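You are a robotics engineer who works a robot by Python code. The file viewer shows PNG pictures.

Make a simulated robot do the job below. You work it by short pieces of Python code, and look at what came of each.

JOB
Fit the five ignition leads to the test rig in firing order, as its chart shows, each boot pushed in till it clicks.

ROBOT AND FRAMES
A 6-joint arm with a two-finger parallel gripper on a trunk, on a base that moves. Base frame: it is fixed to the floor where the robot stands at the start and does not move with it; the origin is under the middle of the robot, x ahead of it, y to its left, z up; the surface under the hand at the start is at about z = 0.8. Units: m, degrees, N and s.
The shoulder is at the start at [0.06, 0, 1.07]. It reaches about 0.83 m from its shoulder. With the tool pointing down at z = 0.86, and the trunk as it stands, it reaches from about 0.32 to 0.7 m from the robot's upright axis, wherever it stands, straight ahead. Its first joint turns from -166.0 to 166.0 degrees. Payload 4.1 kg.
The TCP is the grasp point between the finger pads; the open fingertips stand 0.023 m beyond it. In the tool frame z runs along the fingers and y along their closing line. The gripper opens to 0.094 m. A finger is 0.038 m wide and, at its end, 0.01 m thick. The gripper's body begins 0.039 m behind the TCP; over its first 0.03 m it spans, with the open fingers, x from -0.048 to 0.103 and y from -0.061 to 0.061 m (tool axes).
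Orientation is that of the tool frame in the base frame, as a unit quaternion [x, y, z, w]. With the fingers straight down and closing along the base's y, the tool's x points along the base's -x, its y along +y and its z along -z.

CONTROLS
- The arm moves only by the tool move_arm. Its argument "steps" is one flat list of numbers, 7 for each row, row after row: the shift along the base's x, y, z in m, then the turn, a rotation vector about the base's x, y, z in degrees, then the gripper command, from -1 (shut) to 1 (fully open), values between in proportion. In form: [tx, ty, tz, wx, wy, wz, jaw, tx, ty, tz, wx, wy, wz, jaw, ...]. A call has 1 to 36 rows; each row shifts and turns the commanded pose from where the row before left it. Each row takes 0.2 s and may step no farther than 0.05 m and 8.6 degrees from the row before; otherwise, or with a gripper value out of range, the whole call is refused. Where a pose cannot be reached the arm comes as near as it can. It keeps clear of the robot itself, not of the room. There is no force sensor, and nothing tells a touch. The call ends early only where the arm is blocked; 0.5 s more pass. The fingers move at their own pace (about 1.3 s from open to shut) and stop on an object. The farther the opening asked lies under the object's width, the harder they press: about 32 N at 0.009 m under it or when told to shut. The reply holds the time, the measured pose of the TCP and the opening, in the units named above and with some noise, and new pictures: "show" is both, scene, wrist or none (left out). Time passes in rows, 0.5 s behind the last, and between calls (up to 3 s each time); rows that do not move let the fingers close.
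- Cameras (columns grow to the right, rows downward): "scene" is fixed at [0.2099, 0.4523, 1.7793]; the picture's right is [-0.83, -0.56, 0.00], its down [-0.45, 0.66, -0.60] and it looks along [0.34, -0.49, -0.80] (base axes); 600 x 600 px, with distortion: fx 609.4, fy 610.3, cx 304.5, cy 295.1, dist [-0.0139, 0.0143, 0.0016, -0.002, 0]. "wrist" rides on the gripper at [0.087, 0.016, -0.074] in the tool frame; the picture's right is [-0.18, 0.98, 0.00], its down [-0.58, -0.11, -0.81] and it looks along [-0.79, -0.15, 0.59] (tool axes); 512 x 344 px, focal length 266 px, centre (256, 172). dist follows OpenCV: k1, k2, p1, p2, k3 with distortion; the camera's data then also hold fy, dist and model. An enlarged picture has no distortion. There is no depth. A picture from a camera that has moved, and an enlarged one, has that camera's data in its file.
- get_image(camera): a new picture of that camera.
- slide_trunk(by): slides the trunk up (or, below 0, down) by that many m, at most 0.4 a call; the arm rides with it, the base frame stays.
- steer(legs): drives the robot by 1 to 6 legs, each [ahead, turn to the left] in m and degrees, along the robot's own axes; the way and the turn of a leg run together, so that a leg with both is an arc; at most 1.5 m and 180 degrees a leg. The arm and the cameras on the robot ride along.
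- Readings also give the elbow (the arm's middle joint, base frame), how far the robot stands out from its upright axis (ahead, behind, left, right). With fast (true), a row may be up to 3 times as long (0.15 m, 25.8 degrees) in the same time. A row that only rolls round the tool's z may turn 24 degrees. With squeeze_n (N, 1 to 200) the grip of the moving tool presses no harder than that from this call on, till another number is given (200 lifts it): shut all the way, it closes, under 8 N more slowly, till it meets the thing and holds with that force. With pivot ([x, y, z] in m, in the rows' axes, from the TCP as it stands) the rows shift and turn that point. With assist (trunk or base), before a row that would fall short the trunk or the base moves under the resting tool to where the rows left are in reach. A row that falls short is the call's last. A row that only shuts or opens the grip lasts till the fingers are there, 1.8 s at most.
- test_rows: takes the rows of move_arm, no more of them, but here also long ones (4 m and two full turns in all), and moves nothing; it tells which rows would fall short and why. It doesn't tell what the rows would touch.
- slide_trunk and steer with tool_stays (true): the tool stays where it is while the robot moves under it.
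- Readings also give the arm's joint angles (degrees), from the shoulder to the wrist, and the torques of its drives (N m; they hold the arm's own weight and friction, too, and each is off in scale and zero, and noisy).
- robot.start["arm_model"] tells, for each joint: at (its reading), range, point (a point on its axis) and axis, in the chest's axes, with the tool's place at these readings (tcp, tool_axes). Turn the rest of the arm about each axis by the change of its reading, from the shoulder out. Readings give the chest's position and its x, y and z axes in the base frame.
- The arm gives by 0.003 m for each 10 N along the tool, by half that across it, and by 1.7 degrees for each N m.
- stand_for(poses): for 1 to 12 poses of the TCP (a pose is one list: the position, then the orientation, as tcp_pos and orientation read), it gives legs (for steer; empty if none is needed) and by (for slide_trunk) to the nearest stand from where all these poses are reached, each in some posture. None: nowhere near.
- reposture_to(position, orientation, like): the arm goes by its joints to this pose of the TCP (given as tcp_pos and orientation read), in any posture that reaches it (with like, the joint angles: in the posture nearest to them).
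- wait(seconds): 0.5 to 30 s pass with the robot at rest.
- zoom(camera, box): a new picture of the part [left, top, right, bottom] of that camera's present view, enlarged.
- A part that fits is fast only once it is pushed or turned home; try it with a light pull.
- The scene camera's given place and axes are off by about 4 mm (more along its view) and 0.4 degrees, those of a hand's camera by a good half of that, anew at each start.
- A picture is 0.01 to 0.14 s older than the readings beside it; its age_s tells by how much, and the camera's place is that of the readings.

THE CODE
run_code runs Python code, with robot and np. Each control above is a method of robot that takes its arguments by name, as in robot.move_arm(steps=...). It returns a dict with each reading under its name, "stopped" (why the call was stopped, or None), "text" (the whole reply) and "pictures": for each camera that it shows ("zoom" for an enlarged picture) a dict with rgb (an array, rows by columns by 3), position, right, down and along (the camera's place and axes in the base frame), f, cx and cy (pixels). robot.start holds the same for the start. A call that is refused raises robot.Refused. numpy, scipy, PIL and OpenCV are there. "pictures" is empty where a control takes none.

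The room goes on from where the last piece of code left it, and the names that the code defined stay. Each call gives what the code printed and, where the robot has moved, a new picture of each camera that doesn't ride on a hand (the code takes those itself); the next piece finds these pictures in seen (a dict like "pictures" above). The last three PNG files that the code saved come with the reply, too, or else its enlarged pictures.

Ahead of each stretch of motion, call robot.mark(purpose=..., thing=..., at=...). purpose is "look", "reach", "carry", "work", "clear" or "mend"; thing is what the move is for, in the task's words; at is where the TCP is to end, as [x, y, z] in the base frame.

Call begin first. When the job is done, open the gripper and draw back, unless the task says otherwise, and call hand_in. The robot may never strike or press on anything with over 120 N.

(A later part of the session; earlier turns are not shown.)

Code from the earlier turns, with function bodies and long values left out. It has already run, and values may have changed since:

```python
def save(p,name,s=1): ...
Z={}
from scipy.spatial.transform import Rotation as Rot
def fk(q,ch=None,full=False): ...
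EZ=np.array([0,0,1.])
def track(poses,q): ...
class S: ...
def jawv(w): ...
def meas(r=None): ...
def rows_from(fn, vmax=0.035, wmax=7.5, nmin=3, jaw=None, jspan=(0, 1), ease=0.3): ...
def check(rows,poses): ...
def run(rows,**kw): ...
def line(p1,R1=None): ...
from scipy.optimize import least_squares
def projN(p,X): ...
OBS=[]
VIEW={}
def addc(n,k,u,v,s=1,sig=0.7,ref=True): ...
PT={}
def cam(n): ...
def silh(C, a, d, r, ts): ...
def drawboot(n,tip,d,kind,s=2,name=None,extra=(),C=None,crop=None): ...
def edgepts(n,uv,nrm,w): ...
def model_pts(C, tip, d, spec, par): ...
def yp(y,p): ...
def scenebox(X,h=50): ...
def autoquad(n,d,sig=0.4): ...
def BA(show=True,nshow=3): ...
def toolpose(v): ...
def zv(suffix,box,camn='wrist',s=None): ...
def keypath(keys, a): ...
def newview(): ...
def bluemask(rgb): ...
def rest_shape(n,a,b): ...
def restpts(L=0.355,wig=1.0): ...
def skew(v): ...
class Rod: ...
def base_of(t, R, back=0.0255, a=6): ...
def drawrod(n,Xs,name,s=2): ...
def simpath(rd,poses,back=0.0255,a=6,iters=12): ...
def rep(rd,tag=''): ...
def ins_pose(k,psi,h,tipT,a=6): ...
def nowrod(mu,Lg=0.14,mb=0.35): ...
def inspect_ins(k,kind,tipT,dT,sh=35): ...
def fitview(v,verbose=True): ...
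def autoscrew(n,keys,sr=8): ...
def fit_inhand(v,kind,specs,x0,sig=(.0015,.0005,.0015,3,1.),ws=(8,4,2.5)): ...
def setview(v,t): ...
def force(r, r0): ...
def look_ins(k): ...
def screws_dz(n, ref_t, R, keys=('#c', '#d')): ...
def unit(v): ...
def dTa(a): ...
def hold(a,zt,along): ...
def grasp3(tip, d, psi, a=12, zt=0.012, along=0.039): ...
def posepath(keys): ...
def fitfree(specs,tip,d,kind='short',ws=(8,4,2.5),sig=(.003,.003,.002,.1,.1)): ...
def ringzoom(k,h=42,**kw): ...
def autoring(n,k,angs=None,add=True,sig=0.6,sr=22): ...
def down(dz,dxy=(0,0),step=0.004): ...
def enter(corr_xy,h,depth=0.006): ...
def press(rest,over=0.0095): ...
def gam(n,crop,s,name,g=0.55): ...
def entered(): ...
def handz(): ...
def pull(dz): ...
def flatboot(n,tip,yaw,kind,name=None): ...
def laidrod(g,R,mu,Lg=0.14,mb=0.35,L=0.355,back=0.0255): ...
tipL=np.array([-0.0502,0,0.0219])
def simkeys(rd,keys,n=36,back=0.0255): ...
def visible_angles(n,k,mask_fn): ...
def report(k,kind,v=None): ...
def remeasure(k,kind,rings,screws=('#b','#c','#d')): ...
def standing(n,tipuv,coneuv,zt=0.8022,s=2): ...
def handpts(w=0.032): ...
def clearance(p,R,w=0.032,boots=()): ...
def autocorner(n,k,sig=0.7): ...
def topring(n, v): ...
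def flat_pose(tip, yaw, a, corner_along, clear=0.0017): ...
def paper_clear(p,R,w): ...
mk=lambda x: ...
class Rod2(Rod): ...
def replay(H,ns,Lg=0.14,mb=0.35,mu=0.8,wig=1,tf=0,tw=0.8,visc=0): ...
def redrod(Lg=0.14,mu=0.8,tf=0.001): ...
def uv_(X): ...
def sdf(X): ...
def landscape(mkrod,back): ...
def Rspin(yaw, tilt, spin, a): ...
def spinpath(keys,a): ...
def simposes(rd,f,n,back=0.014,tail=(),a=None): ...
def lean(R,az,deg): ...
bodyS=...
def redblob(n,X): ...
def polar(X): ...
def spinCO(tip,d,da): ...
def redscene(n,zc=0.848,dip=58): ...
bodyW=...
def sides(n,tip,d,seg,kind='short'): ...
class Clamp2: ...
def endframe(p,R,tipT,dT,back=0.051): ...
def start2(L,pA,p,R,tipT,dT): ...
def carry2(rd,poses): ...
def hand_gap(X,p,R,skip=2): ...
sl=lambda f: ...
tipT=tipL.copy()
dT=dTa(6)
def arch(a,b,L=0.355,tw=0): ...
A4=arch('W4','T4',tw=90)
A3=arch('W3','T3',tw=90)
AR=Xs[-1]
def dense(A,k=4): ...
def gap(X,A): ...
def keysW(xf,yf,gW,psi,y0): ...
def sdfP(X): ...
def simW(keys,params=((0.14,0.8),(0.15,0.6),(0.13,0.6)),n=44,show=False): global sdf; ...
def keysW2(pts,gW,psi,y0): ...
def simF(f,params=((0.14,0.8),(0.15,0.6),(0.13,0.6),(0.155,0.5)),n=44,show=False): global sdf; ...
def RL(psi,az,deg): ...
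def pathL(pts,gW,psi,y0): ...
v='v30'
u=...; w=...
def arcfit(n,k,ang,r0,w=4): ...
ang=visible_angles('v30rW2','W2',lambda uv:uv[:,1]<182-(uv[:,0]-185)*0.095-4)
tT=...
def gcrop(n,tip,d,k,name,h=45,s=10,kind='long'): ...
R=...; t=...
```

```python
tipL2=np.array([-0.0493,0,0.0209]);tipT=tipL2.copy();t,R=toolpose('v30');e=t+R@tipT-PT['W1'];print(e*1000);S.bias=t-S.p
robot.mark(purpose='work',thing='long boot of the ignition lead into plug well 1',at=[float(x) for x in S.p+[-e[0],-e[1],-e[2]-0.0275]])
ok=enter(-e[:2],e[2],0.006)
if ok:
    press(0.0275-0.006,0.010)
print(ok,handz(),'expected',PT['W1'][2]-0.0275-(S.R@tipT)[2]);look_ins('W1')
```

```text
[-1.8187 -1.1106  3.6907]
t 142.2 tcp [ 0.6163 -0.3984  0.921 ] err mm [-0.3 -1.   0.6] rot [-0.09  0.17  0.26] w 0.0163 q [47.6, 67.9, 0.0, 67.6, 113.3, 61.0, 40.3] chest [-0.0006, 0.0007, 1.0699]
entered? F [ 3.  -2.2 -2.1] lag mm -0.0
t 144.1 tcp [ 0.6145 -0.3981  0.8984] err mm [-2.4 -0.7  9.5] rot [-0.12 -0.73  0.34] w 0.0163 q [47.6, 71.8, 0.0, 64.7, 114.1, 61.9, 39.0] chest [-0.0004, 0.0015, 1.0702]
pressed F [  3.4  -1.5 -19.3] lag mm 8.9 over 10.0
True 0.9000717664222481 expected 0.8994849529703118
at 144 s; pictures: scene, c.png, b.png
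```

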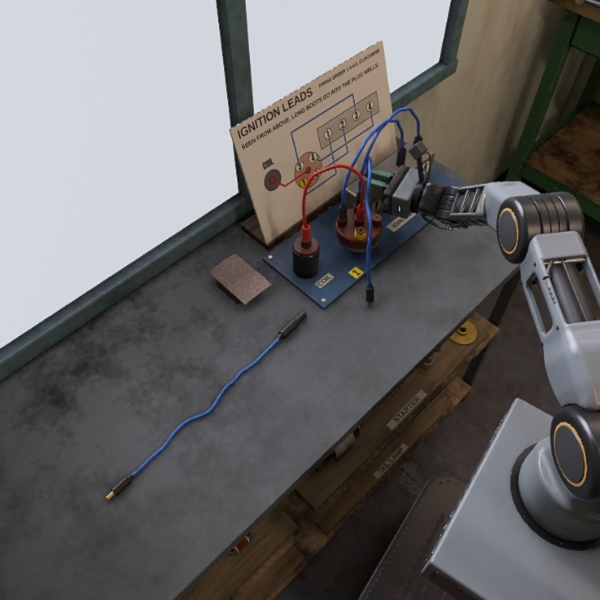

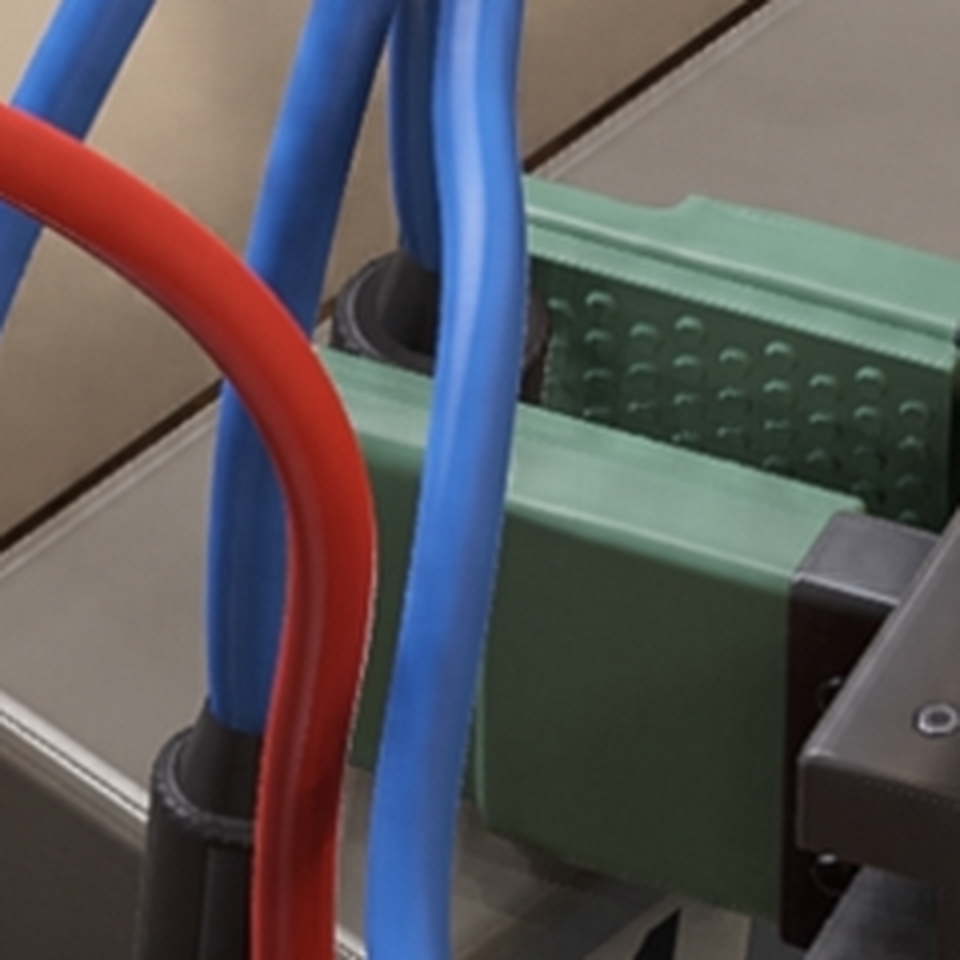

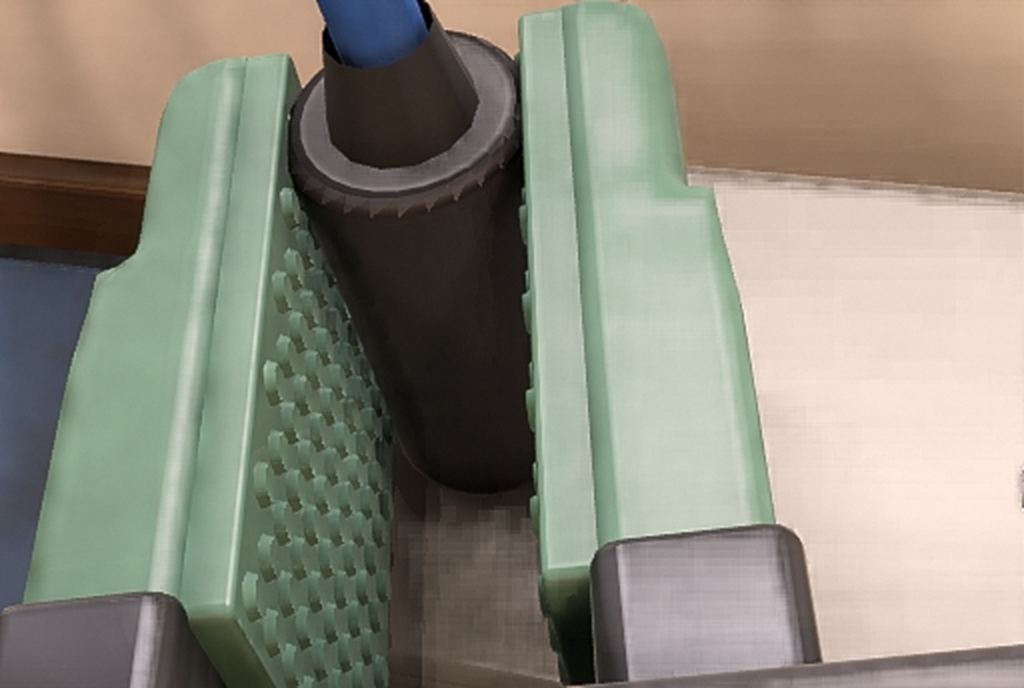

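```python
robot.mark(purpose='work',thing='light pull on the long boot in plug well 1',at=[float(x) for x in S.p+[0,0,0.0138]])
pull(0.0138);print(handz());look_ins('W1')
n=zv('f',[335,258,405,328],'scene',2)
```

```text
t 144.9 tcp [ 0.6165 -0.3985  0.8992] err mm [-0.1 -1.1 -3.5] rot [-0.01  0.33  0.33] w 0.0163 q [47.6, 70.7, 0.0, 65.9, 113.7, 61.1, 39.2] chest [0.0004, -0.0005, 1.0699]
pull F [-0.2  2.4  9.2]
0.89941164825066
at 145 s; pictures: scene, c.png, b.png, v30f.png
```

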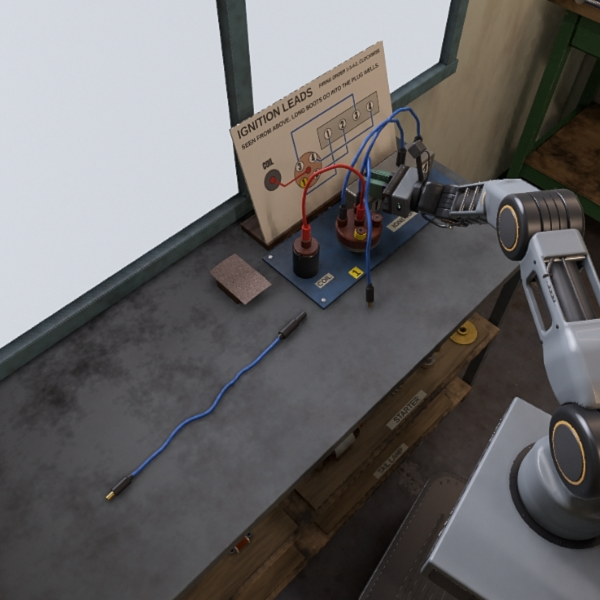

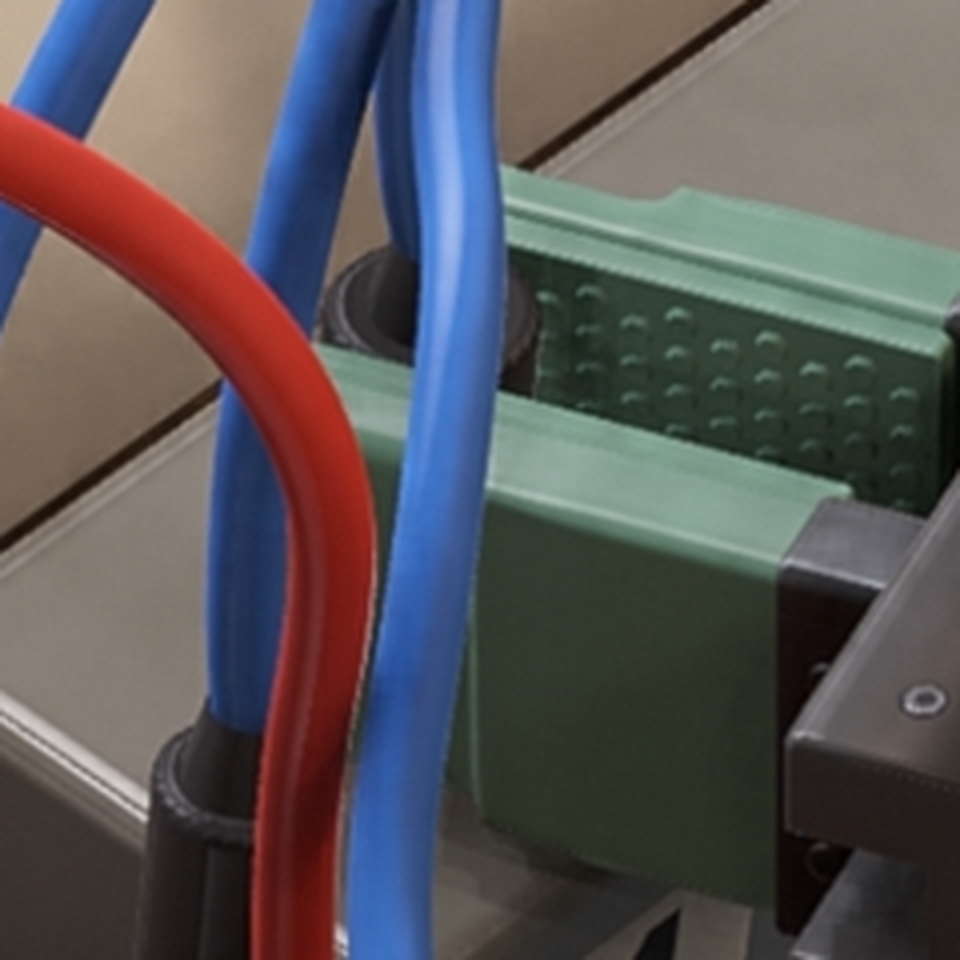

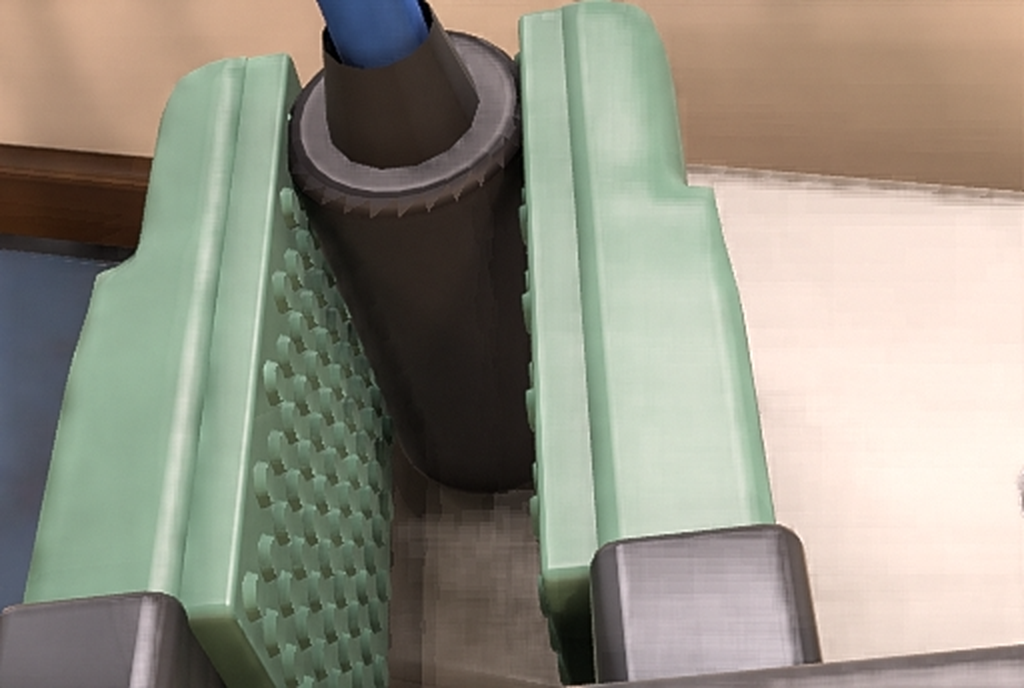

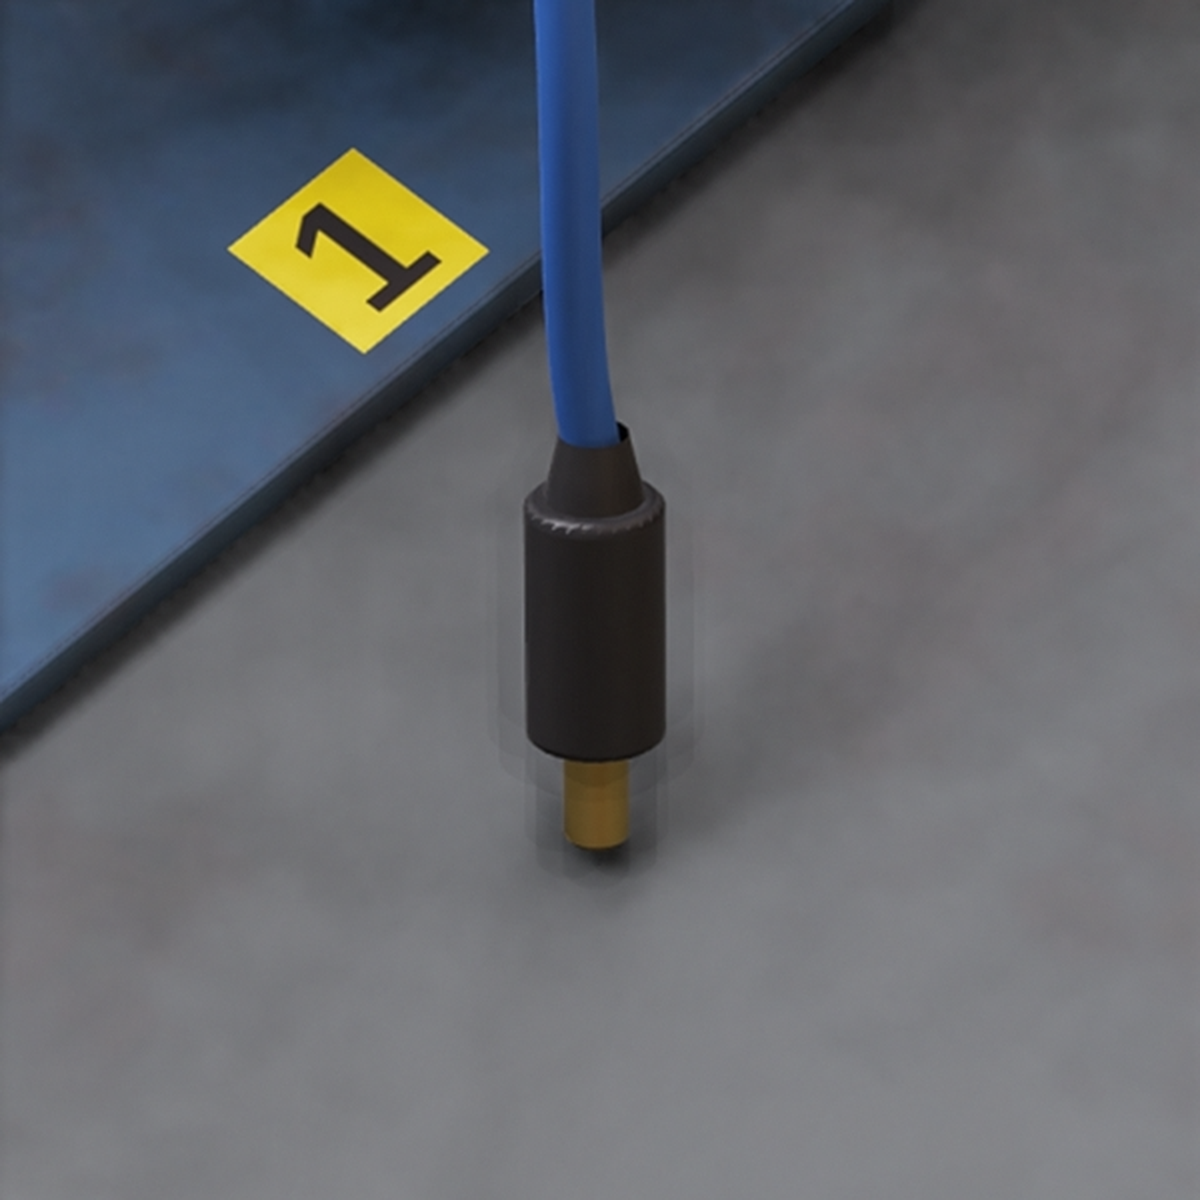

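```python
tip,d=standing('v30f',(596,842),(595,432))
tip,d=fitfree({'v30f':bodyS},tip,d,sig=(.003,.003,.0002,.15,.15));drawboot('v30f',tip,d,'short',2,'a.png',crop=(200,180,400,460))
q0=np.array(S.last['joint angles'],float)
for ps in (-45,-30,-15,0):
    for a_ in (11,16):
        g,Rg=grasp3(tip,d,ps,a_,0.015,0.039);z=Rg[:,2];q,er=track([line(g,Rg)(s_) for s_ in np.linspace(0,1,15)],q0)[-1]
        print(ps,a_,g.round(3),'zaz',np.degrees(np.arctan2(z[1],z[0])).round(),'dip',np.degrees(np.arcsin(-z[2])).round(),'roll',np.degrees(np.arcsin(Rg[2,1])).round(),q.round(),round(er,4),clearance(g,Rg,0.036))
for ps in (-15,-7,0,10):
    for a_,zt in ((11,0.015),(16,0.015)):
        g,Rg=ins_pose('T1',ps,-0.0138,hold(a_,zt,0.039),a_);print(ps,a_,clearance(g,Rg,0.014,('T3','T4','TC','CO'))['fingers'],clearance(g,Rg,0.023,('T3','T4','TC','CO')))
```

```text
[ 0.4908 -0.1867  0.8022] [ 0.5076 -0.2071  0.8452] [-0.3322  0.404  -0.8523] az 129.0 dip 58.0 True
[ 0.4908 -0.1867  0.8022] [ 0.5169 -0.2276  0.8163] [-0.516   0.8101 -0.2782] az 122.0 dip 16.0 True
fit [ 0.4911 -0.1873  0.8022  0.0574  0.0937] med|res| 0.65 sd [0.0001 0.0002 0.0002 0.0039 0.0058]
tip [ 0.4911 -0.1873  0.8022] dir [-0.289   0.3173 -0.9032] az 132.3 dip 64.6
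-45 11 [ 0.494 -0.191  0.846] zaz -44.0 dip 36.0 roll -1.0 [ 30. 112.   0.  87. 327.  31.  66.] 0.0 {'fingers': ('bench', 16.8), 'body': ('bench', 34.0), 'cam': ('T1', 105.6), 'wrist': ('bench', 65.3)}
-45 16 [ 0.494 -0.192  0.847] zaz -44.0 dip 41.0 roll -1.0 [ 31. 110.   0.  86. 329.  24.  63.] 0.0 {'fingers': ('bench', 17.3), 'body': ('bench', 40.7), 'cam': ('T1', 96.5), 'wrist': ('bench', 74.4)}
-30 11 [ 0.491 -0.195  0.846] zaz -24.0 dip 35.0 roll -8.0 [ 39. 112.   0.  89. 293.  34.  82.] 0.0 {'fingers': ('bench', 13.5), 'body': ('bench', 30.2), 'cam': ('T1', 103.1), 'wrist': ('bench', 56.6)}
-30 16 [ 0.492 -0.195  0.847] zaz -23.0 dip 40.0 roll -8.0 [ 40. 110.   0.  88. 291.  26.  83.] 0.0 {'fingers': ('bench', 14.0), 'body': ('bench', 36.9), 'cam': ('T1', 94.0), 'wrist': ('bench', 65.8)}
-15 11 [ 0.49  -0.198  0.845] zaz -6.0 dip 31.0 roll -14.0 [ 48. 114.   0.  88. 264.  39.  94.] 0.0 {'fingers': ('bench', 10.8), 'body': ('bench', 24.6), 'cam': ('T1', 96.0), 'wrist': ('bench', 45.4)}
-15 16 [ 0.49  -0.199  0.846] zaz -4.0 dip 36.0 roll -14.0 [ 48. 112.   0.  87. 259.  32.  98.] 0.0 {'fingers': ('bench', 11.2), 'body': ('bench', 31.1), 'cam': ('T1', 87.0), 'wrist': ('bench', 54.5)}
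0 11 [ 0.489 -0.202  0.844] zaz 10.0 dip 26.0 roll -19.0 [ 55. 118.   0.  82. 239.  45. 103.] 0.0 {'fingers': ('bench', 8.8), 'body': ('bench', 17.8), 'cam': ('cap', 85.5), 'wrist': ('bench', 32.8)}
0 16 [ 0.49  -0.202  0.845] zaz 12.0 dip 31.0 roll -19.0 [ 55. 116.   0.  81. 234.  39. 108.] 0.0 {'fingers': ('bench', 9.0), 'body': ('bench', 24.1), 'cam': ('T1', 77.8), 'wrist': ('bench', 41.8)}
-15 11 ('T1', 4.9) {'fingers': ('T1', 5.1), 'body': ('cap', 47.5), 'cam': ('bootTC', 109.4), 'wrist': ('cap', 91.8)}
-15 16 ('T1', 4.6) {'fingers': ('T1', 4.7), 'body': ('T1', 50.9), 'cam': ('bootTC', 108.0), 'wrist': ('cap', 96.0)}
-7 11 ('T1', 4.9) {'fingers': ('T1', 5.1), 'body': ('cap', 44.9), 'cam': ('bootTC', 107.1), 'wrist': ('cap', 88.6)}
-7 16 ('T1', 4.6) {'fingers': ('T1', 4.7), 'body': ('T2', 47.8), 'cam': ('bootTC', 105.9), 'wrist': ('cap', 92.9)}
0 11 ('T1', 4.9) {'fingers': ('bootTC', 4.1), 'body': ('T2', 39.8), 'cam': ('bootTC', 105.0), 'wrist': ('cap', 85.5)}
0 16 ('T1', 4.6) {'fingers': ('bootTC', 3.7), 'body': ('T2', 42.4), 'cam': ('bootTC', 104.0), 'wrist': ('cap', 89.9)}
10 11 ('T1', 4.9) {'fingers': ('bootTC', 2.7), 'body': ('T2', 32.0), 'cam': ('bootTC', 101.6), 'wrist': ('cap', 80.6)}
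10 16 ('T1', 4.6) {'fingers': ('bootTC', 2.6), 'body': ('T2', 34.9), 'cam': ('bootTC', 100.9), 'wrist': ('T2', 83.7)}
at 145 s; pictures: a.png
```

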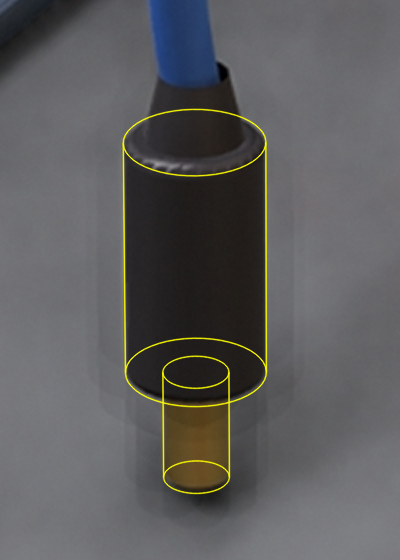

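```python
q0=np.array(robot.start['arm_model']['at'],float);qn=np.array(S.last['joint angles'],float);print(fk(qn)[0],meas()[0])
Ab=None
for ps in (-30,-15,-8,0):
    g,Rg=grasp3(tip,d,ps,12,0.015,0.039);z=Rg[:,2];q,er=track([line(g,Rg)(s_) for s_ in np.linspace(0,1,15)],qn)[-1]
    print(ps,g.round(3),'zaz',np.degrees(np.arctan2(z[1],z[0])).round(),'dip',np.degrees(np.arcsin(-z[2])).round(),'roll',np.degrees(np.arcsin(Rg[2,1])).round(),q.round(),round(er,4))
# present shape of the lead
pA=PT['W1']+EZ*0.047;gG,RG=grasp3(tip,d,-10,12,0.015,0.039);rdB=start2(0.355,pA,gG,RG,hold(12,0.015,0.039),dTa(12));Ab=rdB.X.copy();print(Ab[::2].round(3))
S.bias=np.array([0.0008,-0.0008,0.0012])
pre=gG-RG[:,2]*0.055-S.bias;p0=S.p+[0,0,-0.003];z_=S.R[:,2].copy()
sl=lambda f:Rot.from_rotvec(f*Rot.from_matrix(RG@S.R.T).as_rotvec()).as_matrix()@S.R
p_,j_=S.p.copy(),S.jaw;S.p=p0;S.jaw=jawv(0.032)
f=posepath([(p0-z_*0.035+[0,0,0.002],S.R),(p0-z_*0.085+[0,0,0.006],sl(0.05)),([0.47,-0.335,0.905],sl(0.45)),(pre,RG)])
rows,poses=rows_from(f,jaw=jawv(0.036),jspan=(0.3,0.8));S.p,S.jaw=p_,j_;Q=check(rows,poses)
print([min(v[1] for v in clearance(p+S.bias,R,0.034,('T3','T4','TC','CO')).values()) for p,R in poses]);print([min(hand_gap(Ab[2:],p+S.bias,R,1).values()) for p,R in poses],hand_gap(Ab,gG,RG))
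```

```text
[ 0.6168 -0.3976  0.8995] [ 0.6165 -0.3985  0.8992]
-30 [ 0.491 -0.195  0.846] zaz -24.0 dip 36.0 roll -8.0 [ 25.  42.   0. 128. 179.  45.  10.] 0.0
-15 [ 0.49  -0.198  0.845] zaz -6.0 dip 32.0 roll -14.0 [ 33.  45.   0. 126. 149.  50.  22.] 0.0
-8 [ 0.489 -0.2    0.845] zaz 2.0 dip 30.0 roll -17.0 [ 37.  46.   0. 124. 137.  53.  27.] 0.0
0 [ 0.489 -0.202  0.844] zaz 10.0 dip 27.0 roll -19.0 [ 40.  49.   0. 121. 124.  56.  32.] 0.0
[[ 0.632 -0.397  0.923]
 [ 0.628 -0.391  0.957]
 [ 0.617 -0.372  0.985]
 [ 0.601 -0.345  1.   ]
 [ 0.583 -0.314  1.001]
 [ 0.566 -0.286  0.99 ]
 [ 0.55  -0.262  0.969]
 [ 0.537 -0.242  0.942]
 [ 0.526 -0.227  0.912]
 [ 0.516 -0.215  0.88 ]
 [ 0.506 -0.203  0.848]]
rows 13 end q [ 41.  39.   0. 134. 136.  54.  25.] margins [108.  48.  13.  28.  48. 134.] maxstep 9.0 ikerr 0.0
[4.4, 7.0, 12.3, 38.4, 48.6, 48.2, 54.7, 61.8, 62.5, 53.1, 44.9, 39.9, 38.3]
[35, 34, 44, 69, 95, 101, 88, 71, 55, 43, 39, 39, 40] {'fingers': 30, 'body': 47, 'cam': 48, 'wrist': 89}
at 145 s; pictures: none, as the robot has not moved
```

```python
robot.mark(purpose='clear',thing='long boot in plug well 1',at=[float(x) for x in p0-z_*0.085])
run([[0,0,-0.003,0,0,0,jawv(0.032)],[0,0,0,0,0,0,jawv(0.032)]])
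robot.mark(purpose='reach',thing='short boot of the ignition lead for cylinder 1',at=[float(x) for x in gG])
r=run(rows);v=newview();X=tip-d*0.025;u,w=projN(cam(v),X);zv('h',[u-63,max(0,w-42),u+63,max(0,w-42)+84]);zv('t',scenebox(X,45),'scene')
drawboot(v+'h',tip,d,'short',2,'a.png');drawboot(v+'t',tip,d,'short',2,'b.png');save(Z[v],'c.png',2)
```

```text
t 146.0 tcp [ 0.6171 -0.3963  0.9014] err mm [0.5 1.1 1.7] rot [0.17 0.02 0.32] w 0.0323 q [47.4, 70.8, 0.0, 65.5, 113.8, 61.2, 39.6] chest [-0.0001, 0.0, 1.0703]
t 149.2 tcp [ 0.4417 -0.1981  0.8701] err mm [ 0.5  0.6 -1.6] rot [-0.12 -0.1   0.01] w 0.0357 q [41.0, 39.0, 0.0, 133.9, 136.0, 54.4, 24.6] chest [-0.0003, -0.0005, 1.07]
v31 tool [ 0.4413 -0.199   0.8716] cam-cmd [-1.9 -0.9 -0.1] [ 0.09 -0.05  0.02]
at 149 s; pictures: scene, a.png, b.png, c.png
```

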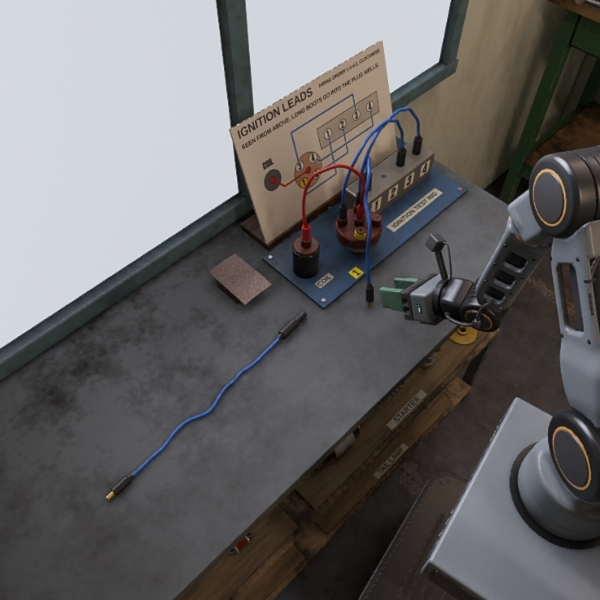

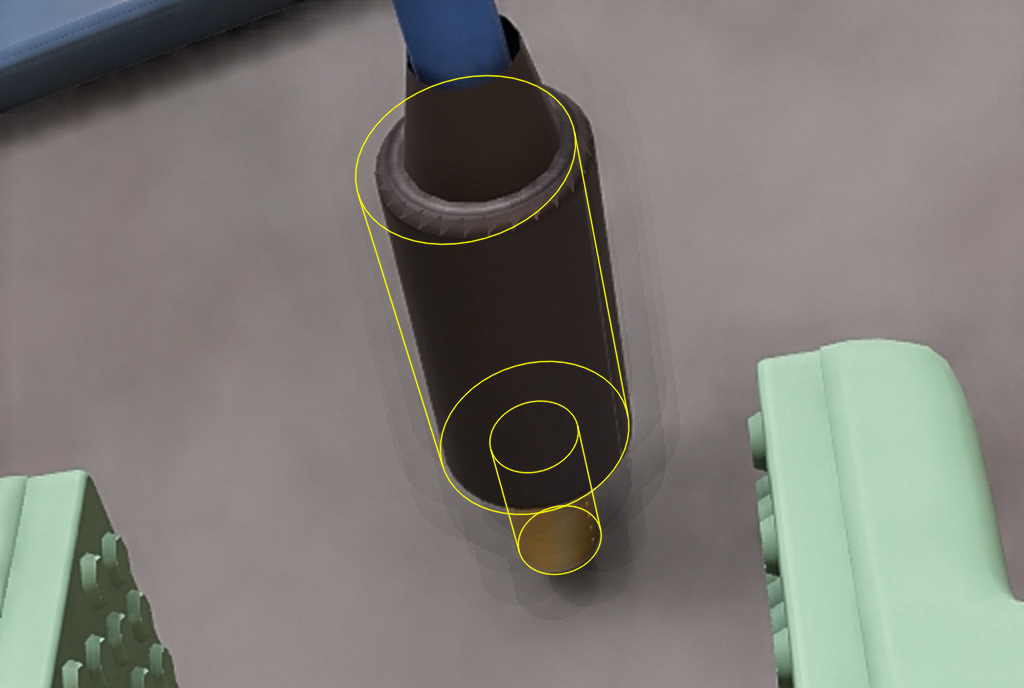

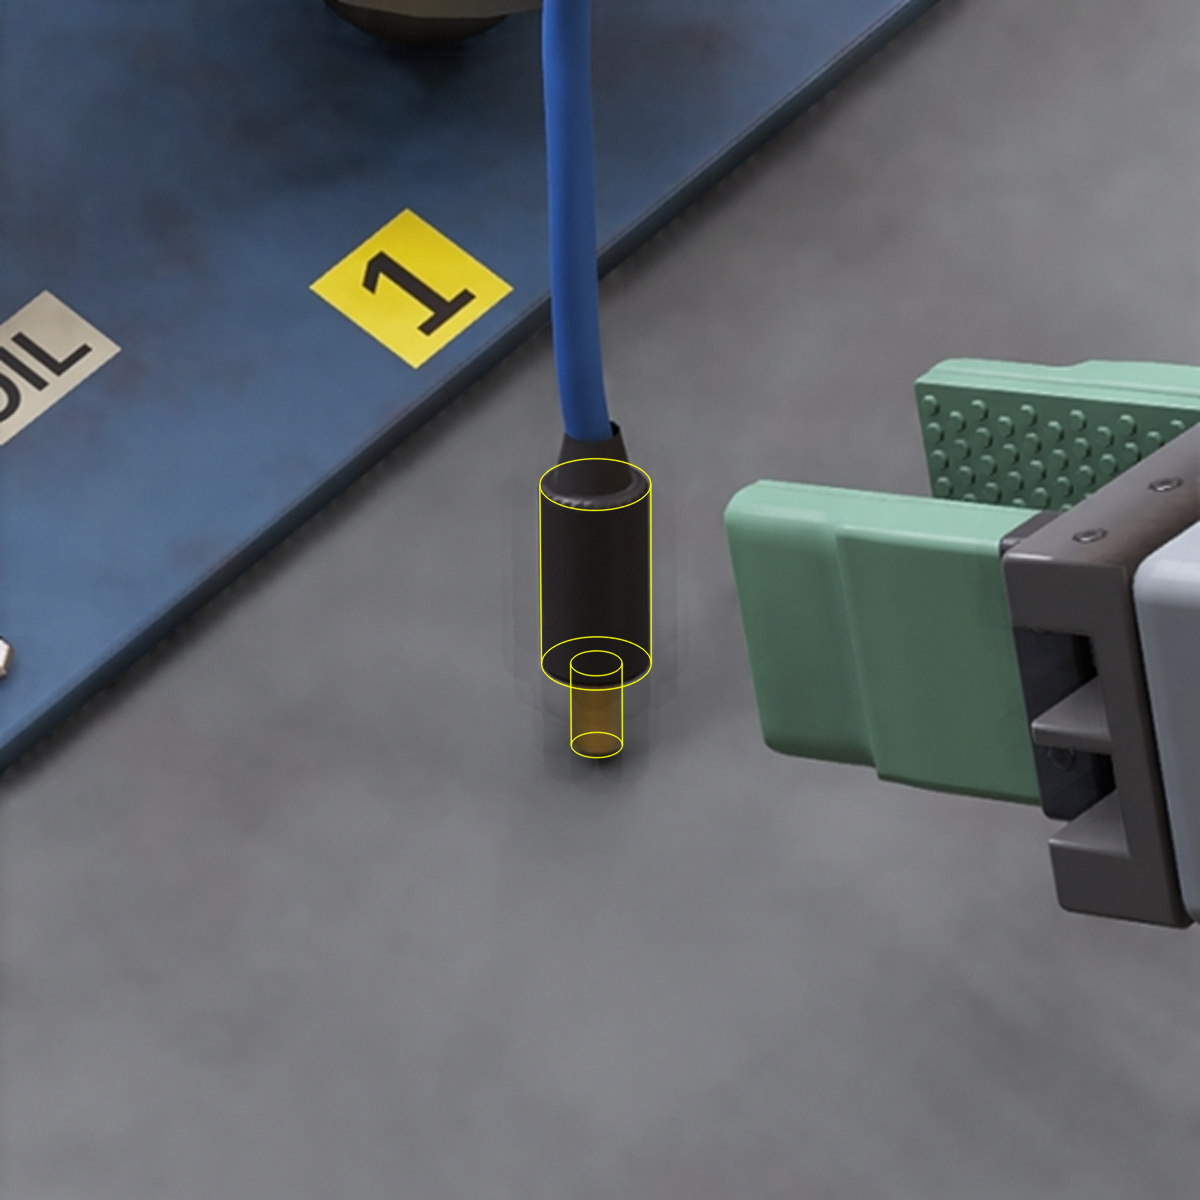

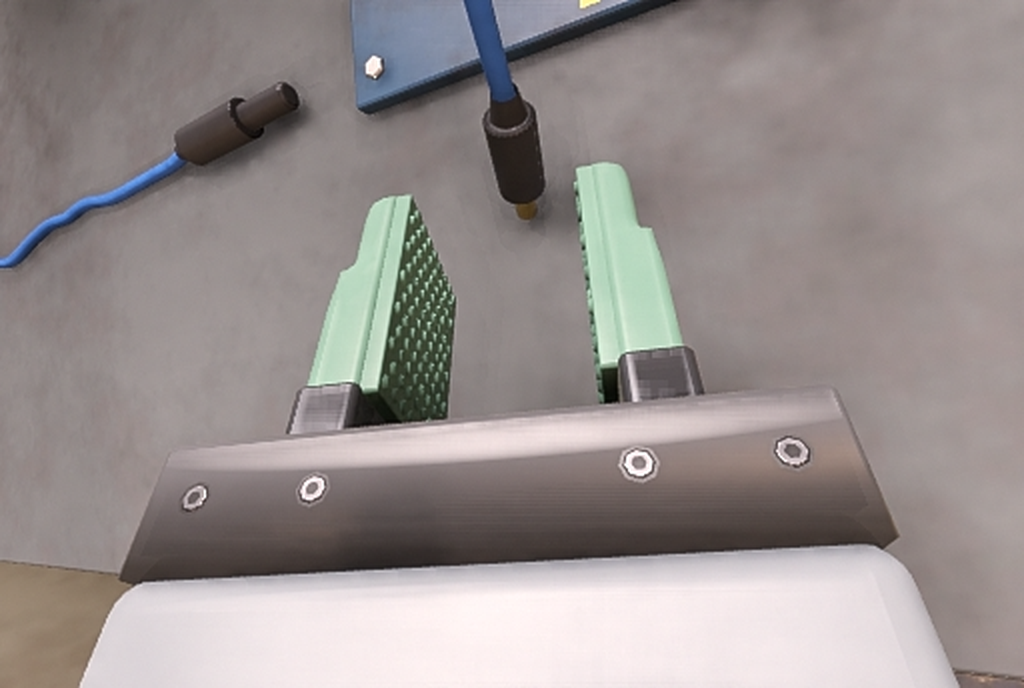

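```python
v='v31'
for k,(u,w) in {'#c':(1165,485),'#d':(1090,536)}.items(): addc('v31t',k,u,w,2,0.8,False)
fitview(v)
tip,d=fitfree({v+'h':bodyW,v+'t':bodyS},tip,d,ws=(14,8,4,2.5));drawboot(v+'h',tip,d,'short',2,'a.png')
gG,RG=grasp3(tip,d,-10,12,0.015,0.039);S.bias=np.array([0.0008,-0.0006,0.001]);g=gG-S.bias;print(gG,S.R.T@(g-S.p),np.degrees(Rot.from_matrix(RG@S.R.T).magnitude()),clearance(gG,RG,0.036))
if 0.8<tip[2]<0.8045 and np.abs((S.R.T@(g-S.p))[:2]).max()<0.006:
    rows,poses=rows_from(posepath([(g-RG[:,2]*0.028,RG),(g,RG)]),vmax=0.02,nmin=5,jaw=jawv(0.03),jspan=(0.4,1));check(rows,poses)
    r=run(list(rows)+[[0,0,0,0,0,0,-1]])
    v=newview();zv('i',[215,105,305,200]);zv('t',scenebox(gG,45),'scene');zv('p',scenebox(tip,25),'scene');t,R=toolpose(v)
    tipT=hold(12,0.015,0.039);dT=dTa(12);drawboot(v+'i',t+R@tipT,R@dT,'short',2,'b.png');drawboot(v+'t',t+R@tipT,R@dT,'short',2,'c.png')
```

```text
view v31 [ 0.04  0.14 -0.11] [ 0. -0.  0.] res [ 0.5 -0.1 -0.5  0.1] true-cmd [ 0.05 -0.21 -0.23]
fit [ 0.4909 -0.1869  0.8018 -0.0252 -0.0294] med|res| 0.47 sd [0.0001 0.0001 0.0001 0.0022 0.0018]
tip [ 0.4909 -0.1869  0.8018] dir [-0.3083  0.3461 -0.8861] az 131.7 dip 62.4
[ 0.4901 -0.2008  0.8442] [0.0002 0.0014 0.0559] 2.3013863254244367 {'fingers': ('bench', 8.4), 'body': ('bench', 24.0), 'cam': ('T1', 86.7), 'wrist': ('bench', 43.0)}
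rows 5 end q [ 36.  46.   0. 124. 137.  51.  29.] margins [123.  72.  14.  27.  62. 143.] maxstep 3.0 ikerr 0.0
t 151.3 tcp [ 0.4896 -0.1993  0.8437] err mm [0.3 0.9 0.5] rot [-0.1   0.    0.16] w 0.0146 q [36.1, 45.8, 0.0, 123.9, 137.6, 50.6, 29.3] chest [-0.0003, -0.0006, 1.07]
v32 tool [ 0.4892 -0.2002  0.8444] cam-cmd [-2.2 -0.4  2.5] [0.11 0.08 0.15]
at 151 s; pictures: scene, a.png, b.png, c.png
```

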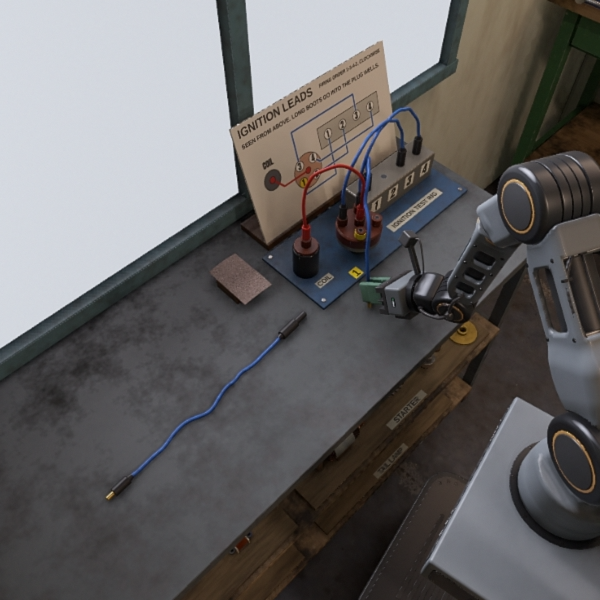

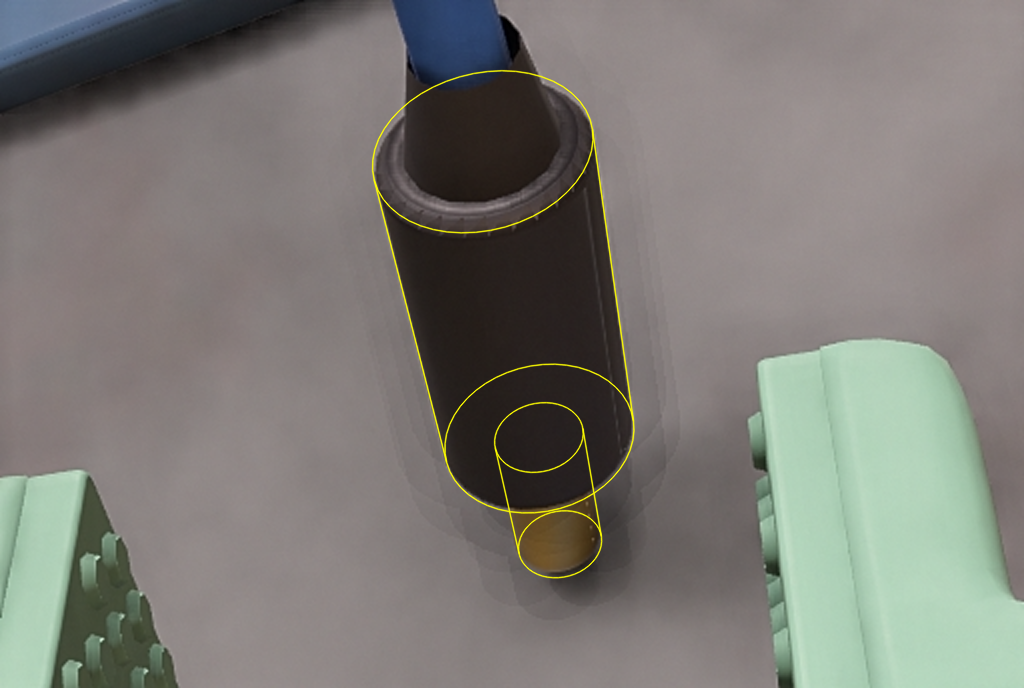

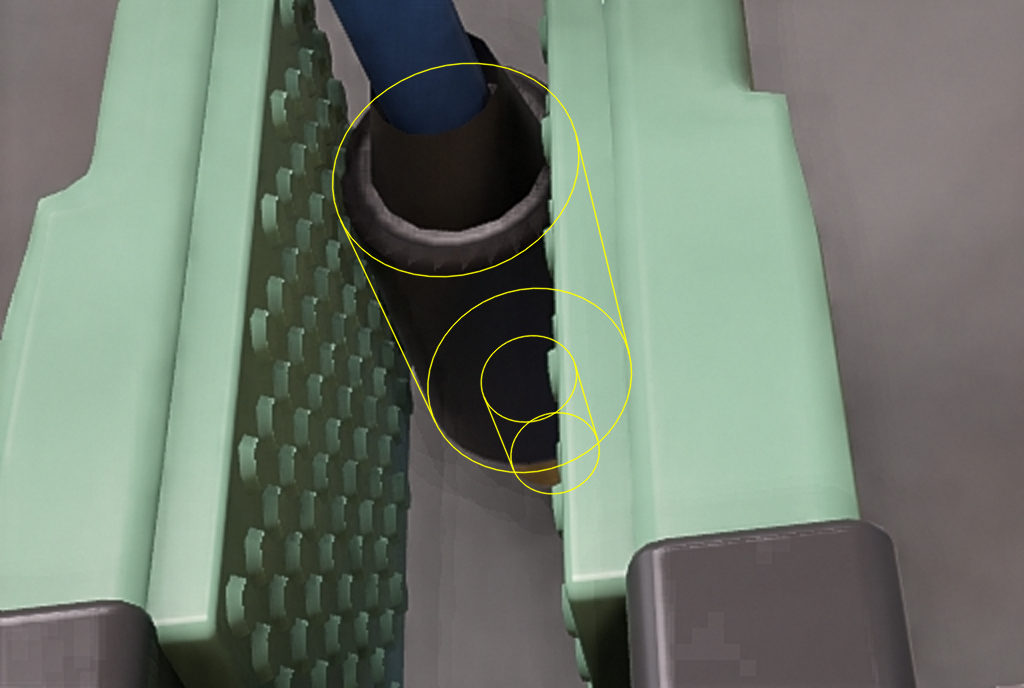

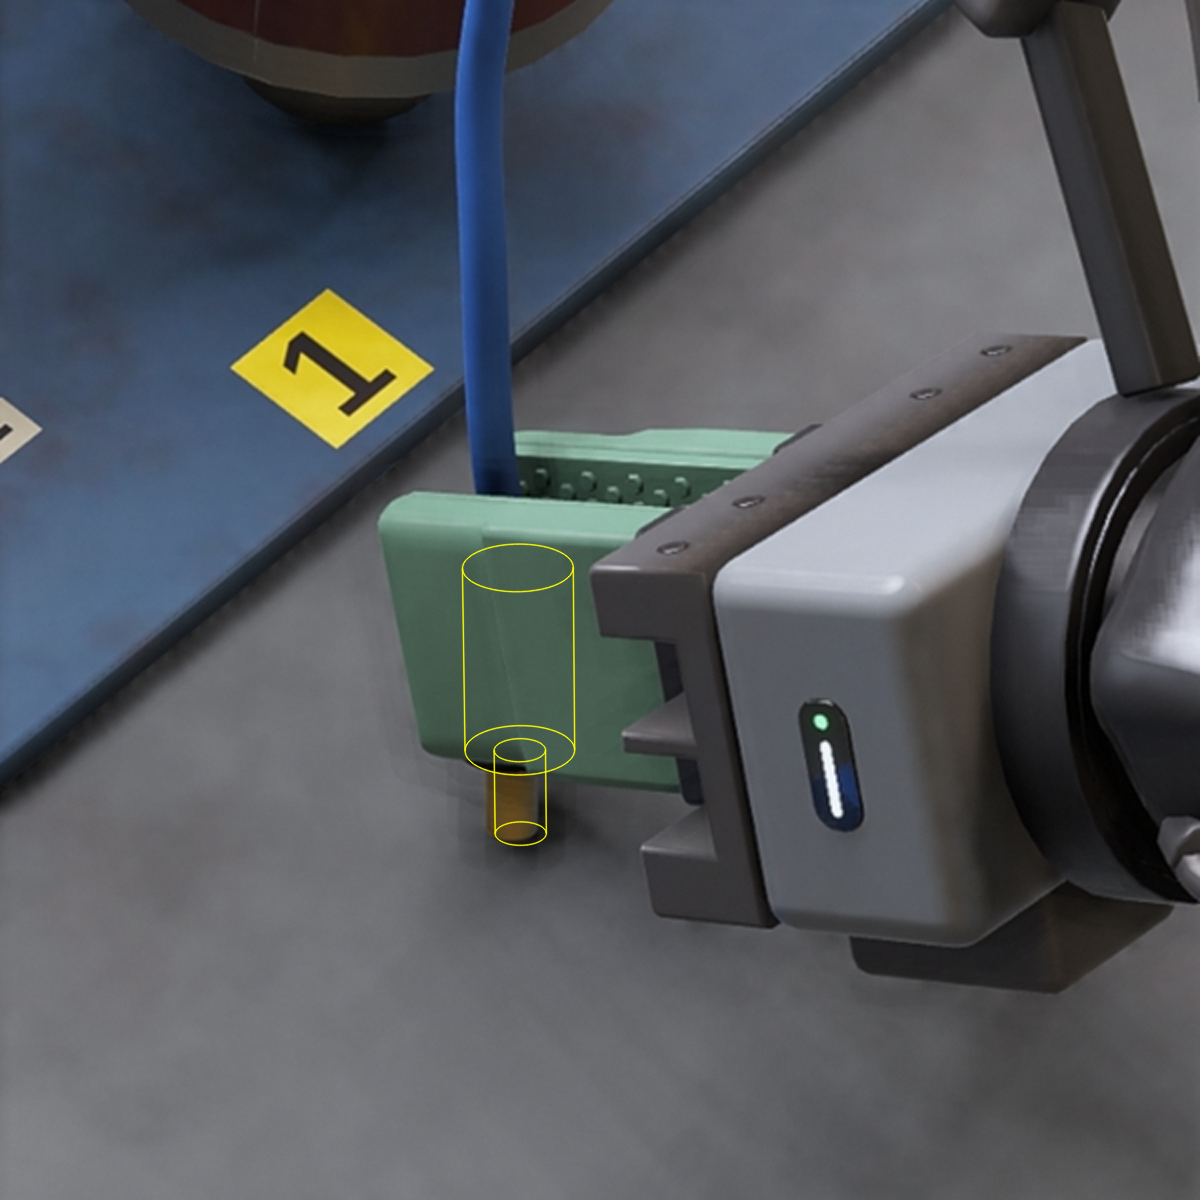

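```python
v='v32'
for k,(u,w) in {'#a':(996,351),'#b':(925,394),'#c':(748,502),'#d':(674,548)}.items(): addc('v32t',k,u,w,2,0.7,False)
fitview(v);t,R=toolpose(v)
sp={'v32i':[('side',1,1,.016,.021),('rim',1,0,10,80,0.001),('rim',0,0,5,40,0.0007)],'v32p':[('side',0,0,.002,.008),('side',0,1,.002,.008),('rim',0,0,-70,70,0.0007)]}
x,tipT,dT=fit_inhand(v,'short',sp,np.r_[hold(12,0.015,0.039),12,0],sig=(.001,.0004,.001,1,0.5),ws=(6,3,2.5));print(tipT-hold(12,0.015,0.039),dT)
drawboot('v32i',t+R@tipT,R@dT,'short',2,'a.png');drawboot('v32p',t+R@tipT,R@dT,'short',3,'b.png',crop=(170,100,430,380))
aR=12.0;psi=-8;S.bias=np.array([0.001,-0.0009,0.0012])
g,Rg=ins_pose('T1',psi,0.004,tipT,aR);g=g-S.bias
sl=lambda f:Rot.from_rotvec(f*Rot.from_matrix(Rg@S.R.T).as_rotvec()).as_matrix()@S.R
f=posepath([(S.p+[0.002,-0.006,0.03],sl(0.1)),((0.508,-0.232,0.93),sl(0.7)),(g+[-0.022,0.010,0.011],Rg),(g+[0,0,0.006],Rg)])
rows,poses=rows_from(f,vmax=0.028,wmax=6);Q=check(rows,poses)
print([min(v[1] for v in clearance(p+S.bias,R,0.014,('T3','T4','CO','TC')).values()) for p,R in poses]);print([round(float(sdf((p+S.bias+R@tipT)[None]).min())*1000) for p,R in poses])
rdB=start2(0.355,PT['W1']+EZ*0.047,S.p+S.bias,S.R,tipT,dT);Xb=carry2(rdB,[(p+S.bias,R) for p,R in poses]+[(g+S.bias-EZ*0.018,Rg)])
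print([(gap(X,A4),gap(X,A3),gap(X,AR),min(hand_gap(X,p+S.bias,R).values())) for X,(p,R) in zip(Xb,poses)]);print(hand_gap(AR,g+S.bias,Rg))
```

```text
view v32 [ 0.72  0.44 -0.19] [-0.   -0.    0.01] res [ 0.1  0.1  0.5  0.1  0.5 -0.1 -0.8 -0.2] true-cmd [0.58 0.4  1.  ]
fit [-0.0378 -0.0003  0.0235 12.8302 -1.2451] med|res| 0.3 sd [0.0001 0.0001 0.0001 0.2543 0.3463]
[ 0.0003 -0.0003  0.0004] [-0.9748 -0.0217  0.222 ]
rows 10 end q [ 37.  41.   0. 115. 146.  57.  14.] margins [126.  73.  21.  18.  55. 143.] maxstep 4.0 ikerr 0.0
[16.6, 30.1, 50.0, 45.5, 43.6, 38.8, 34.8, 30.3, 16.8, 12.5]
[7, 20, 41, 60, 64, 48, 30, 16, 12, 10]
[(-2, 25, 11, 30), (-4, 21, 13, 30), (-5, 15, 17, 30), (-3, 9, 23, 30), (-1, 5, 29, 30), (2, -1, 35, 30), (7, -5, 37, 30), (12, 1, 27, 30), (15, 4, 15, 30), (15, 5, 12, 30)]
{'fingers': 12, 'body': 63, 'cam': 74, 'wrist': 108}
at 151 s; pictures: a.png, b.png
```

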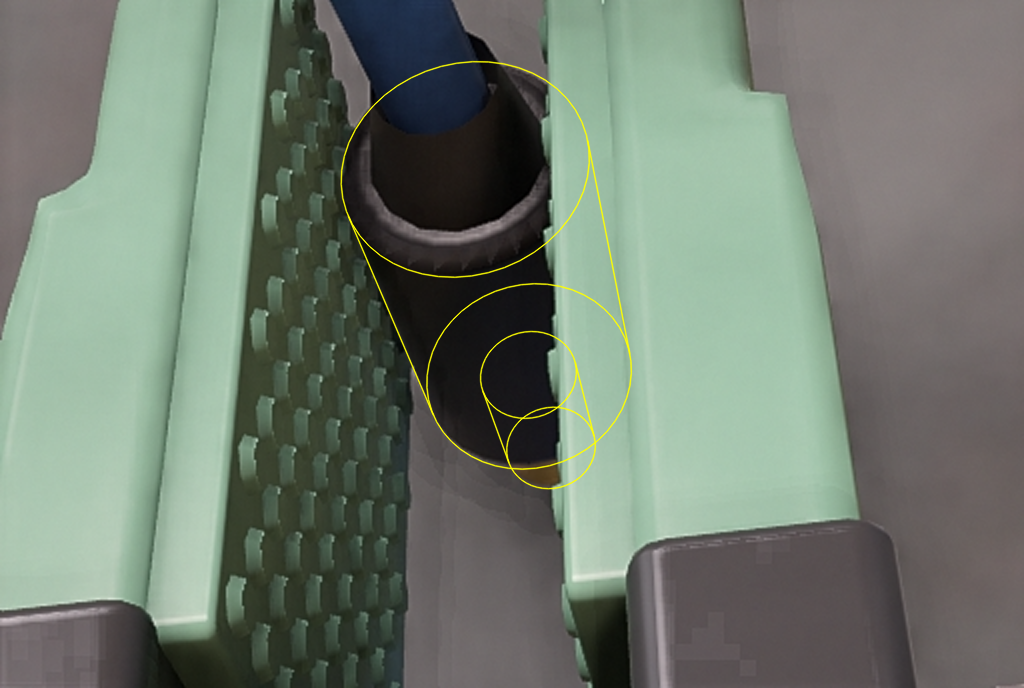

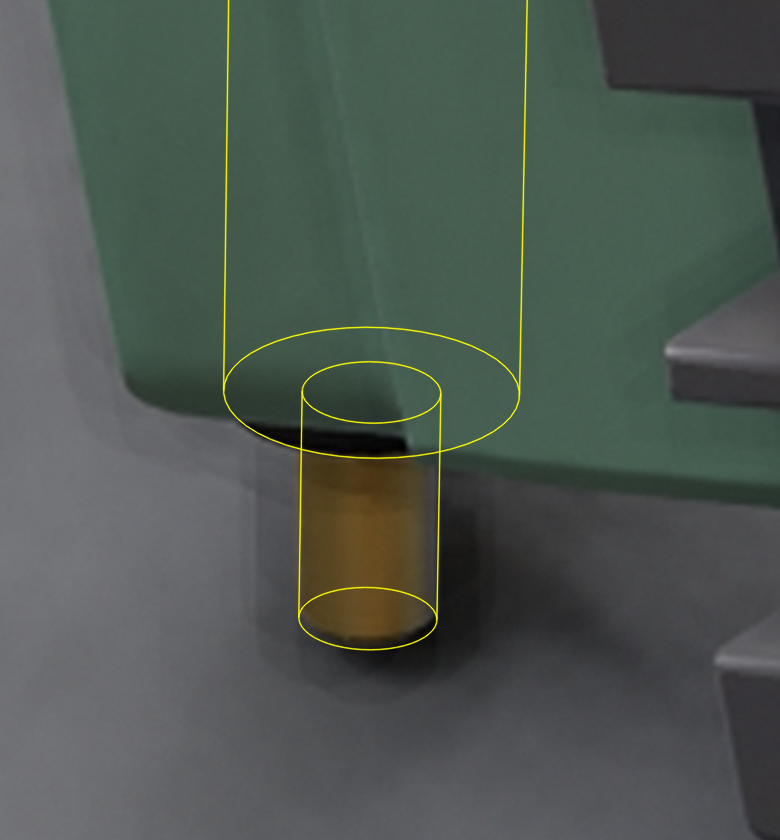

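```python
tipT=np.array([-0.0379,-0.0001,0.0235]);aR=12.4;dT=dTa(aR)
g,Rg=ins_pose('T1',psi,0.004,tipT,aR);g=g-S.bias
f=posepath([(S.p+[0.002,-0.006,0.03],sl(0.1)),((0.508,-0.232,0.93),sl(0.7)),(g+[-0.022,0.010,0.011],Rg),(g+[0,0,0.006],Rg)])
rows,poses=rows_from(f,vmax=0.025,wmax=6);Q=check(rows,poses)
robot.mark(purpose='carry',thing='short boot of the ignition lead to the yellow tower 1',at=[float(x) for x in g])
r=run(list(rows)+down(-0.006,step=0.003));rfree=r;v=newview();inspect_ins('T1','short',tipT,dT)
```

```text
rows 10 end q [ 37.  41.   0. 115. 146.  57.  14.] margins [126.  73.  21.  18.  56. 143.] maxstep 5.0 ikerr 0.0
t 154.1 tcp [ 0.5546 -0.2687  0.9463] err mm [-0.5 -2.2  0.6] rot [ 0.2  -0.29  0.23] w 0.0146 q [37.1, 42.2, 0.0, 113.9, 145.3, 57.4, 13.9] chest [-0.0003, -0.0007, 1.07]
v33 tool [ 0.555  -0.2684  0.9466] cam-cmd [-1.1 -3.2  0.8] [ 0.19 -0.12  0.23]
tip - socket mm [-0.97 -0.85  3.73] axis [ 0.0021  0.0033 -1.    ]
at 154 s; pictures: scene, a.png, b.png, c.png
```

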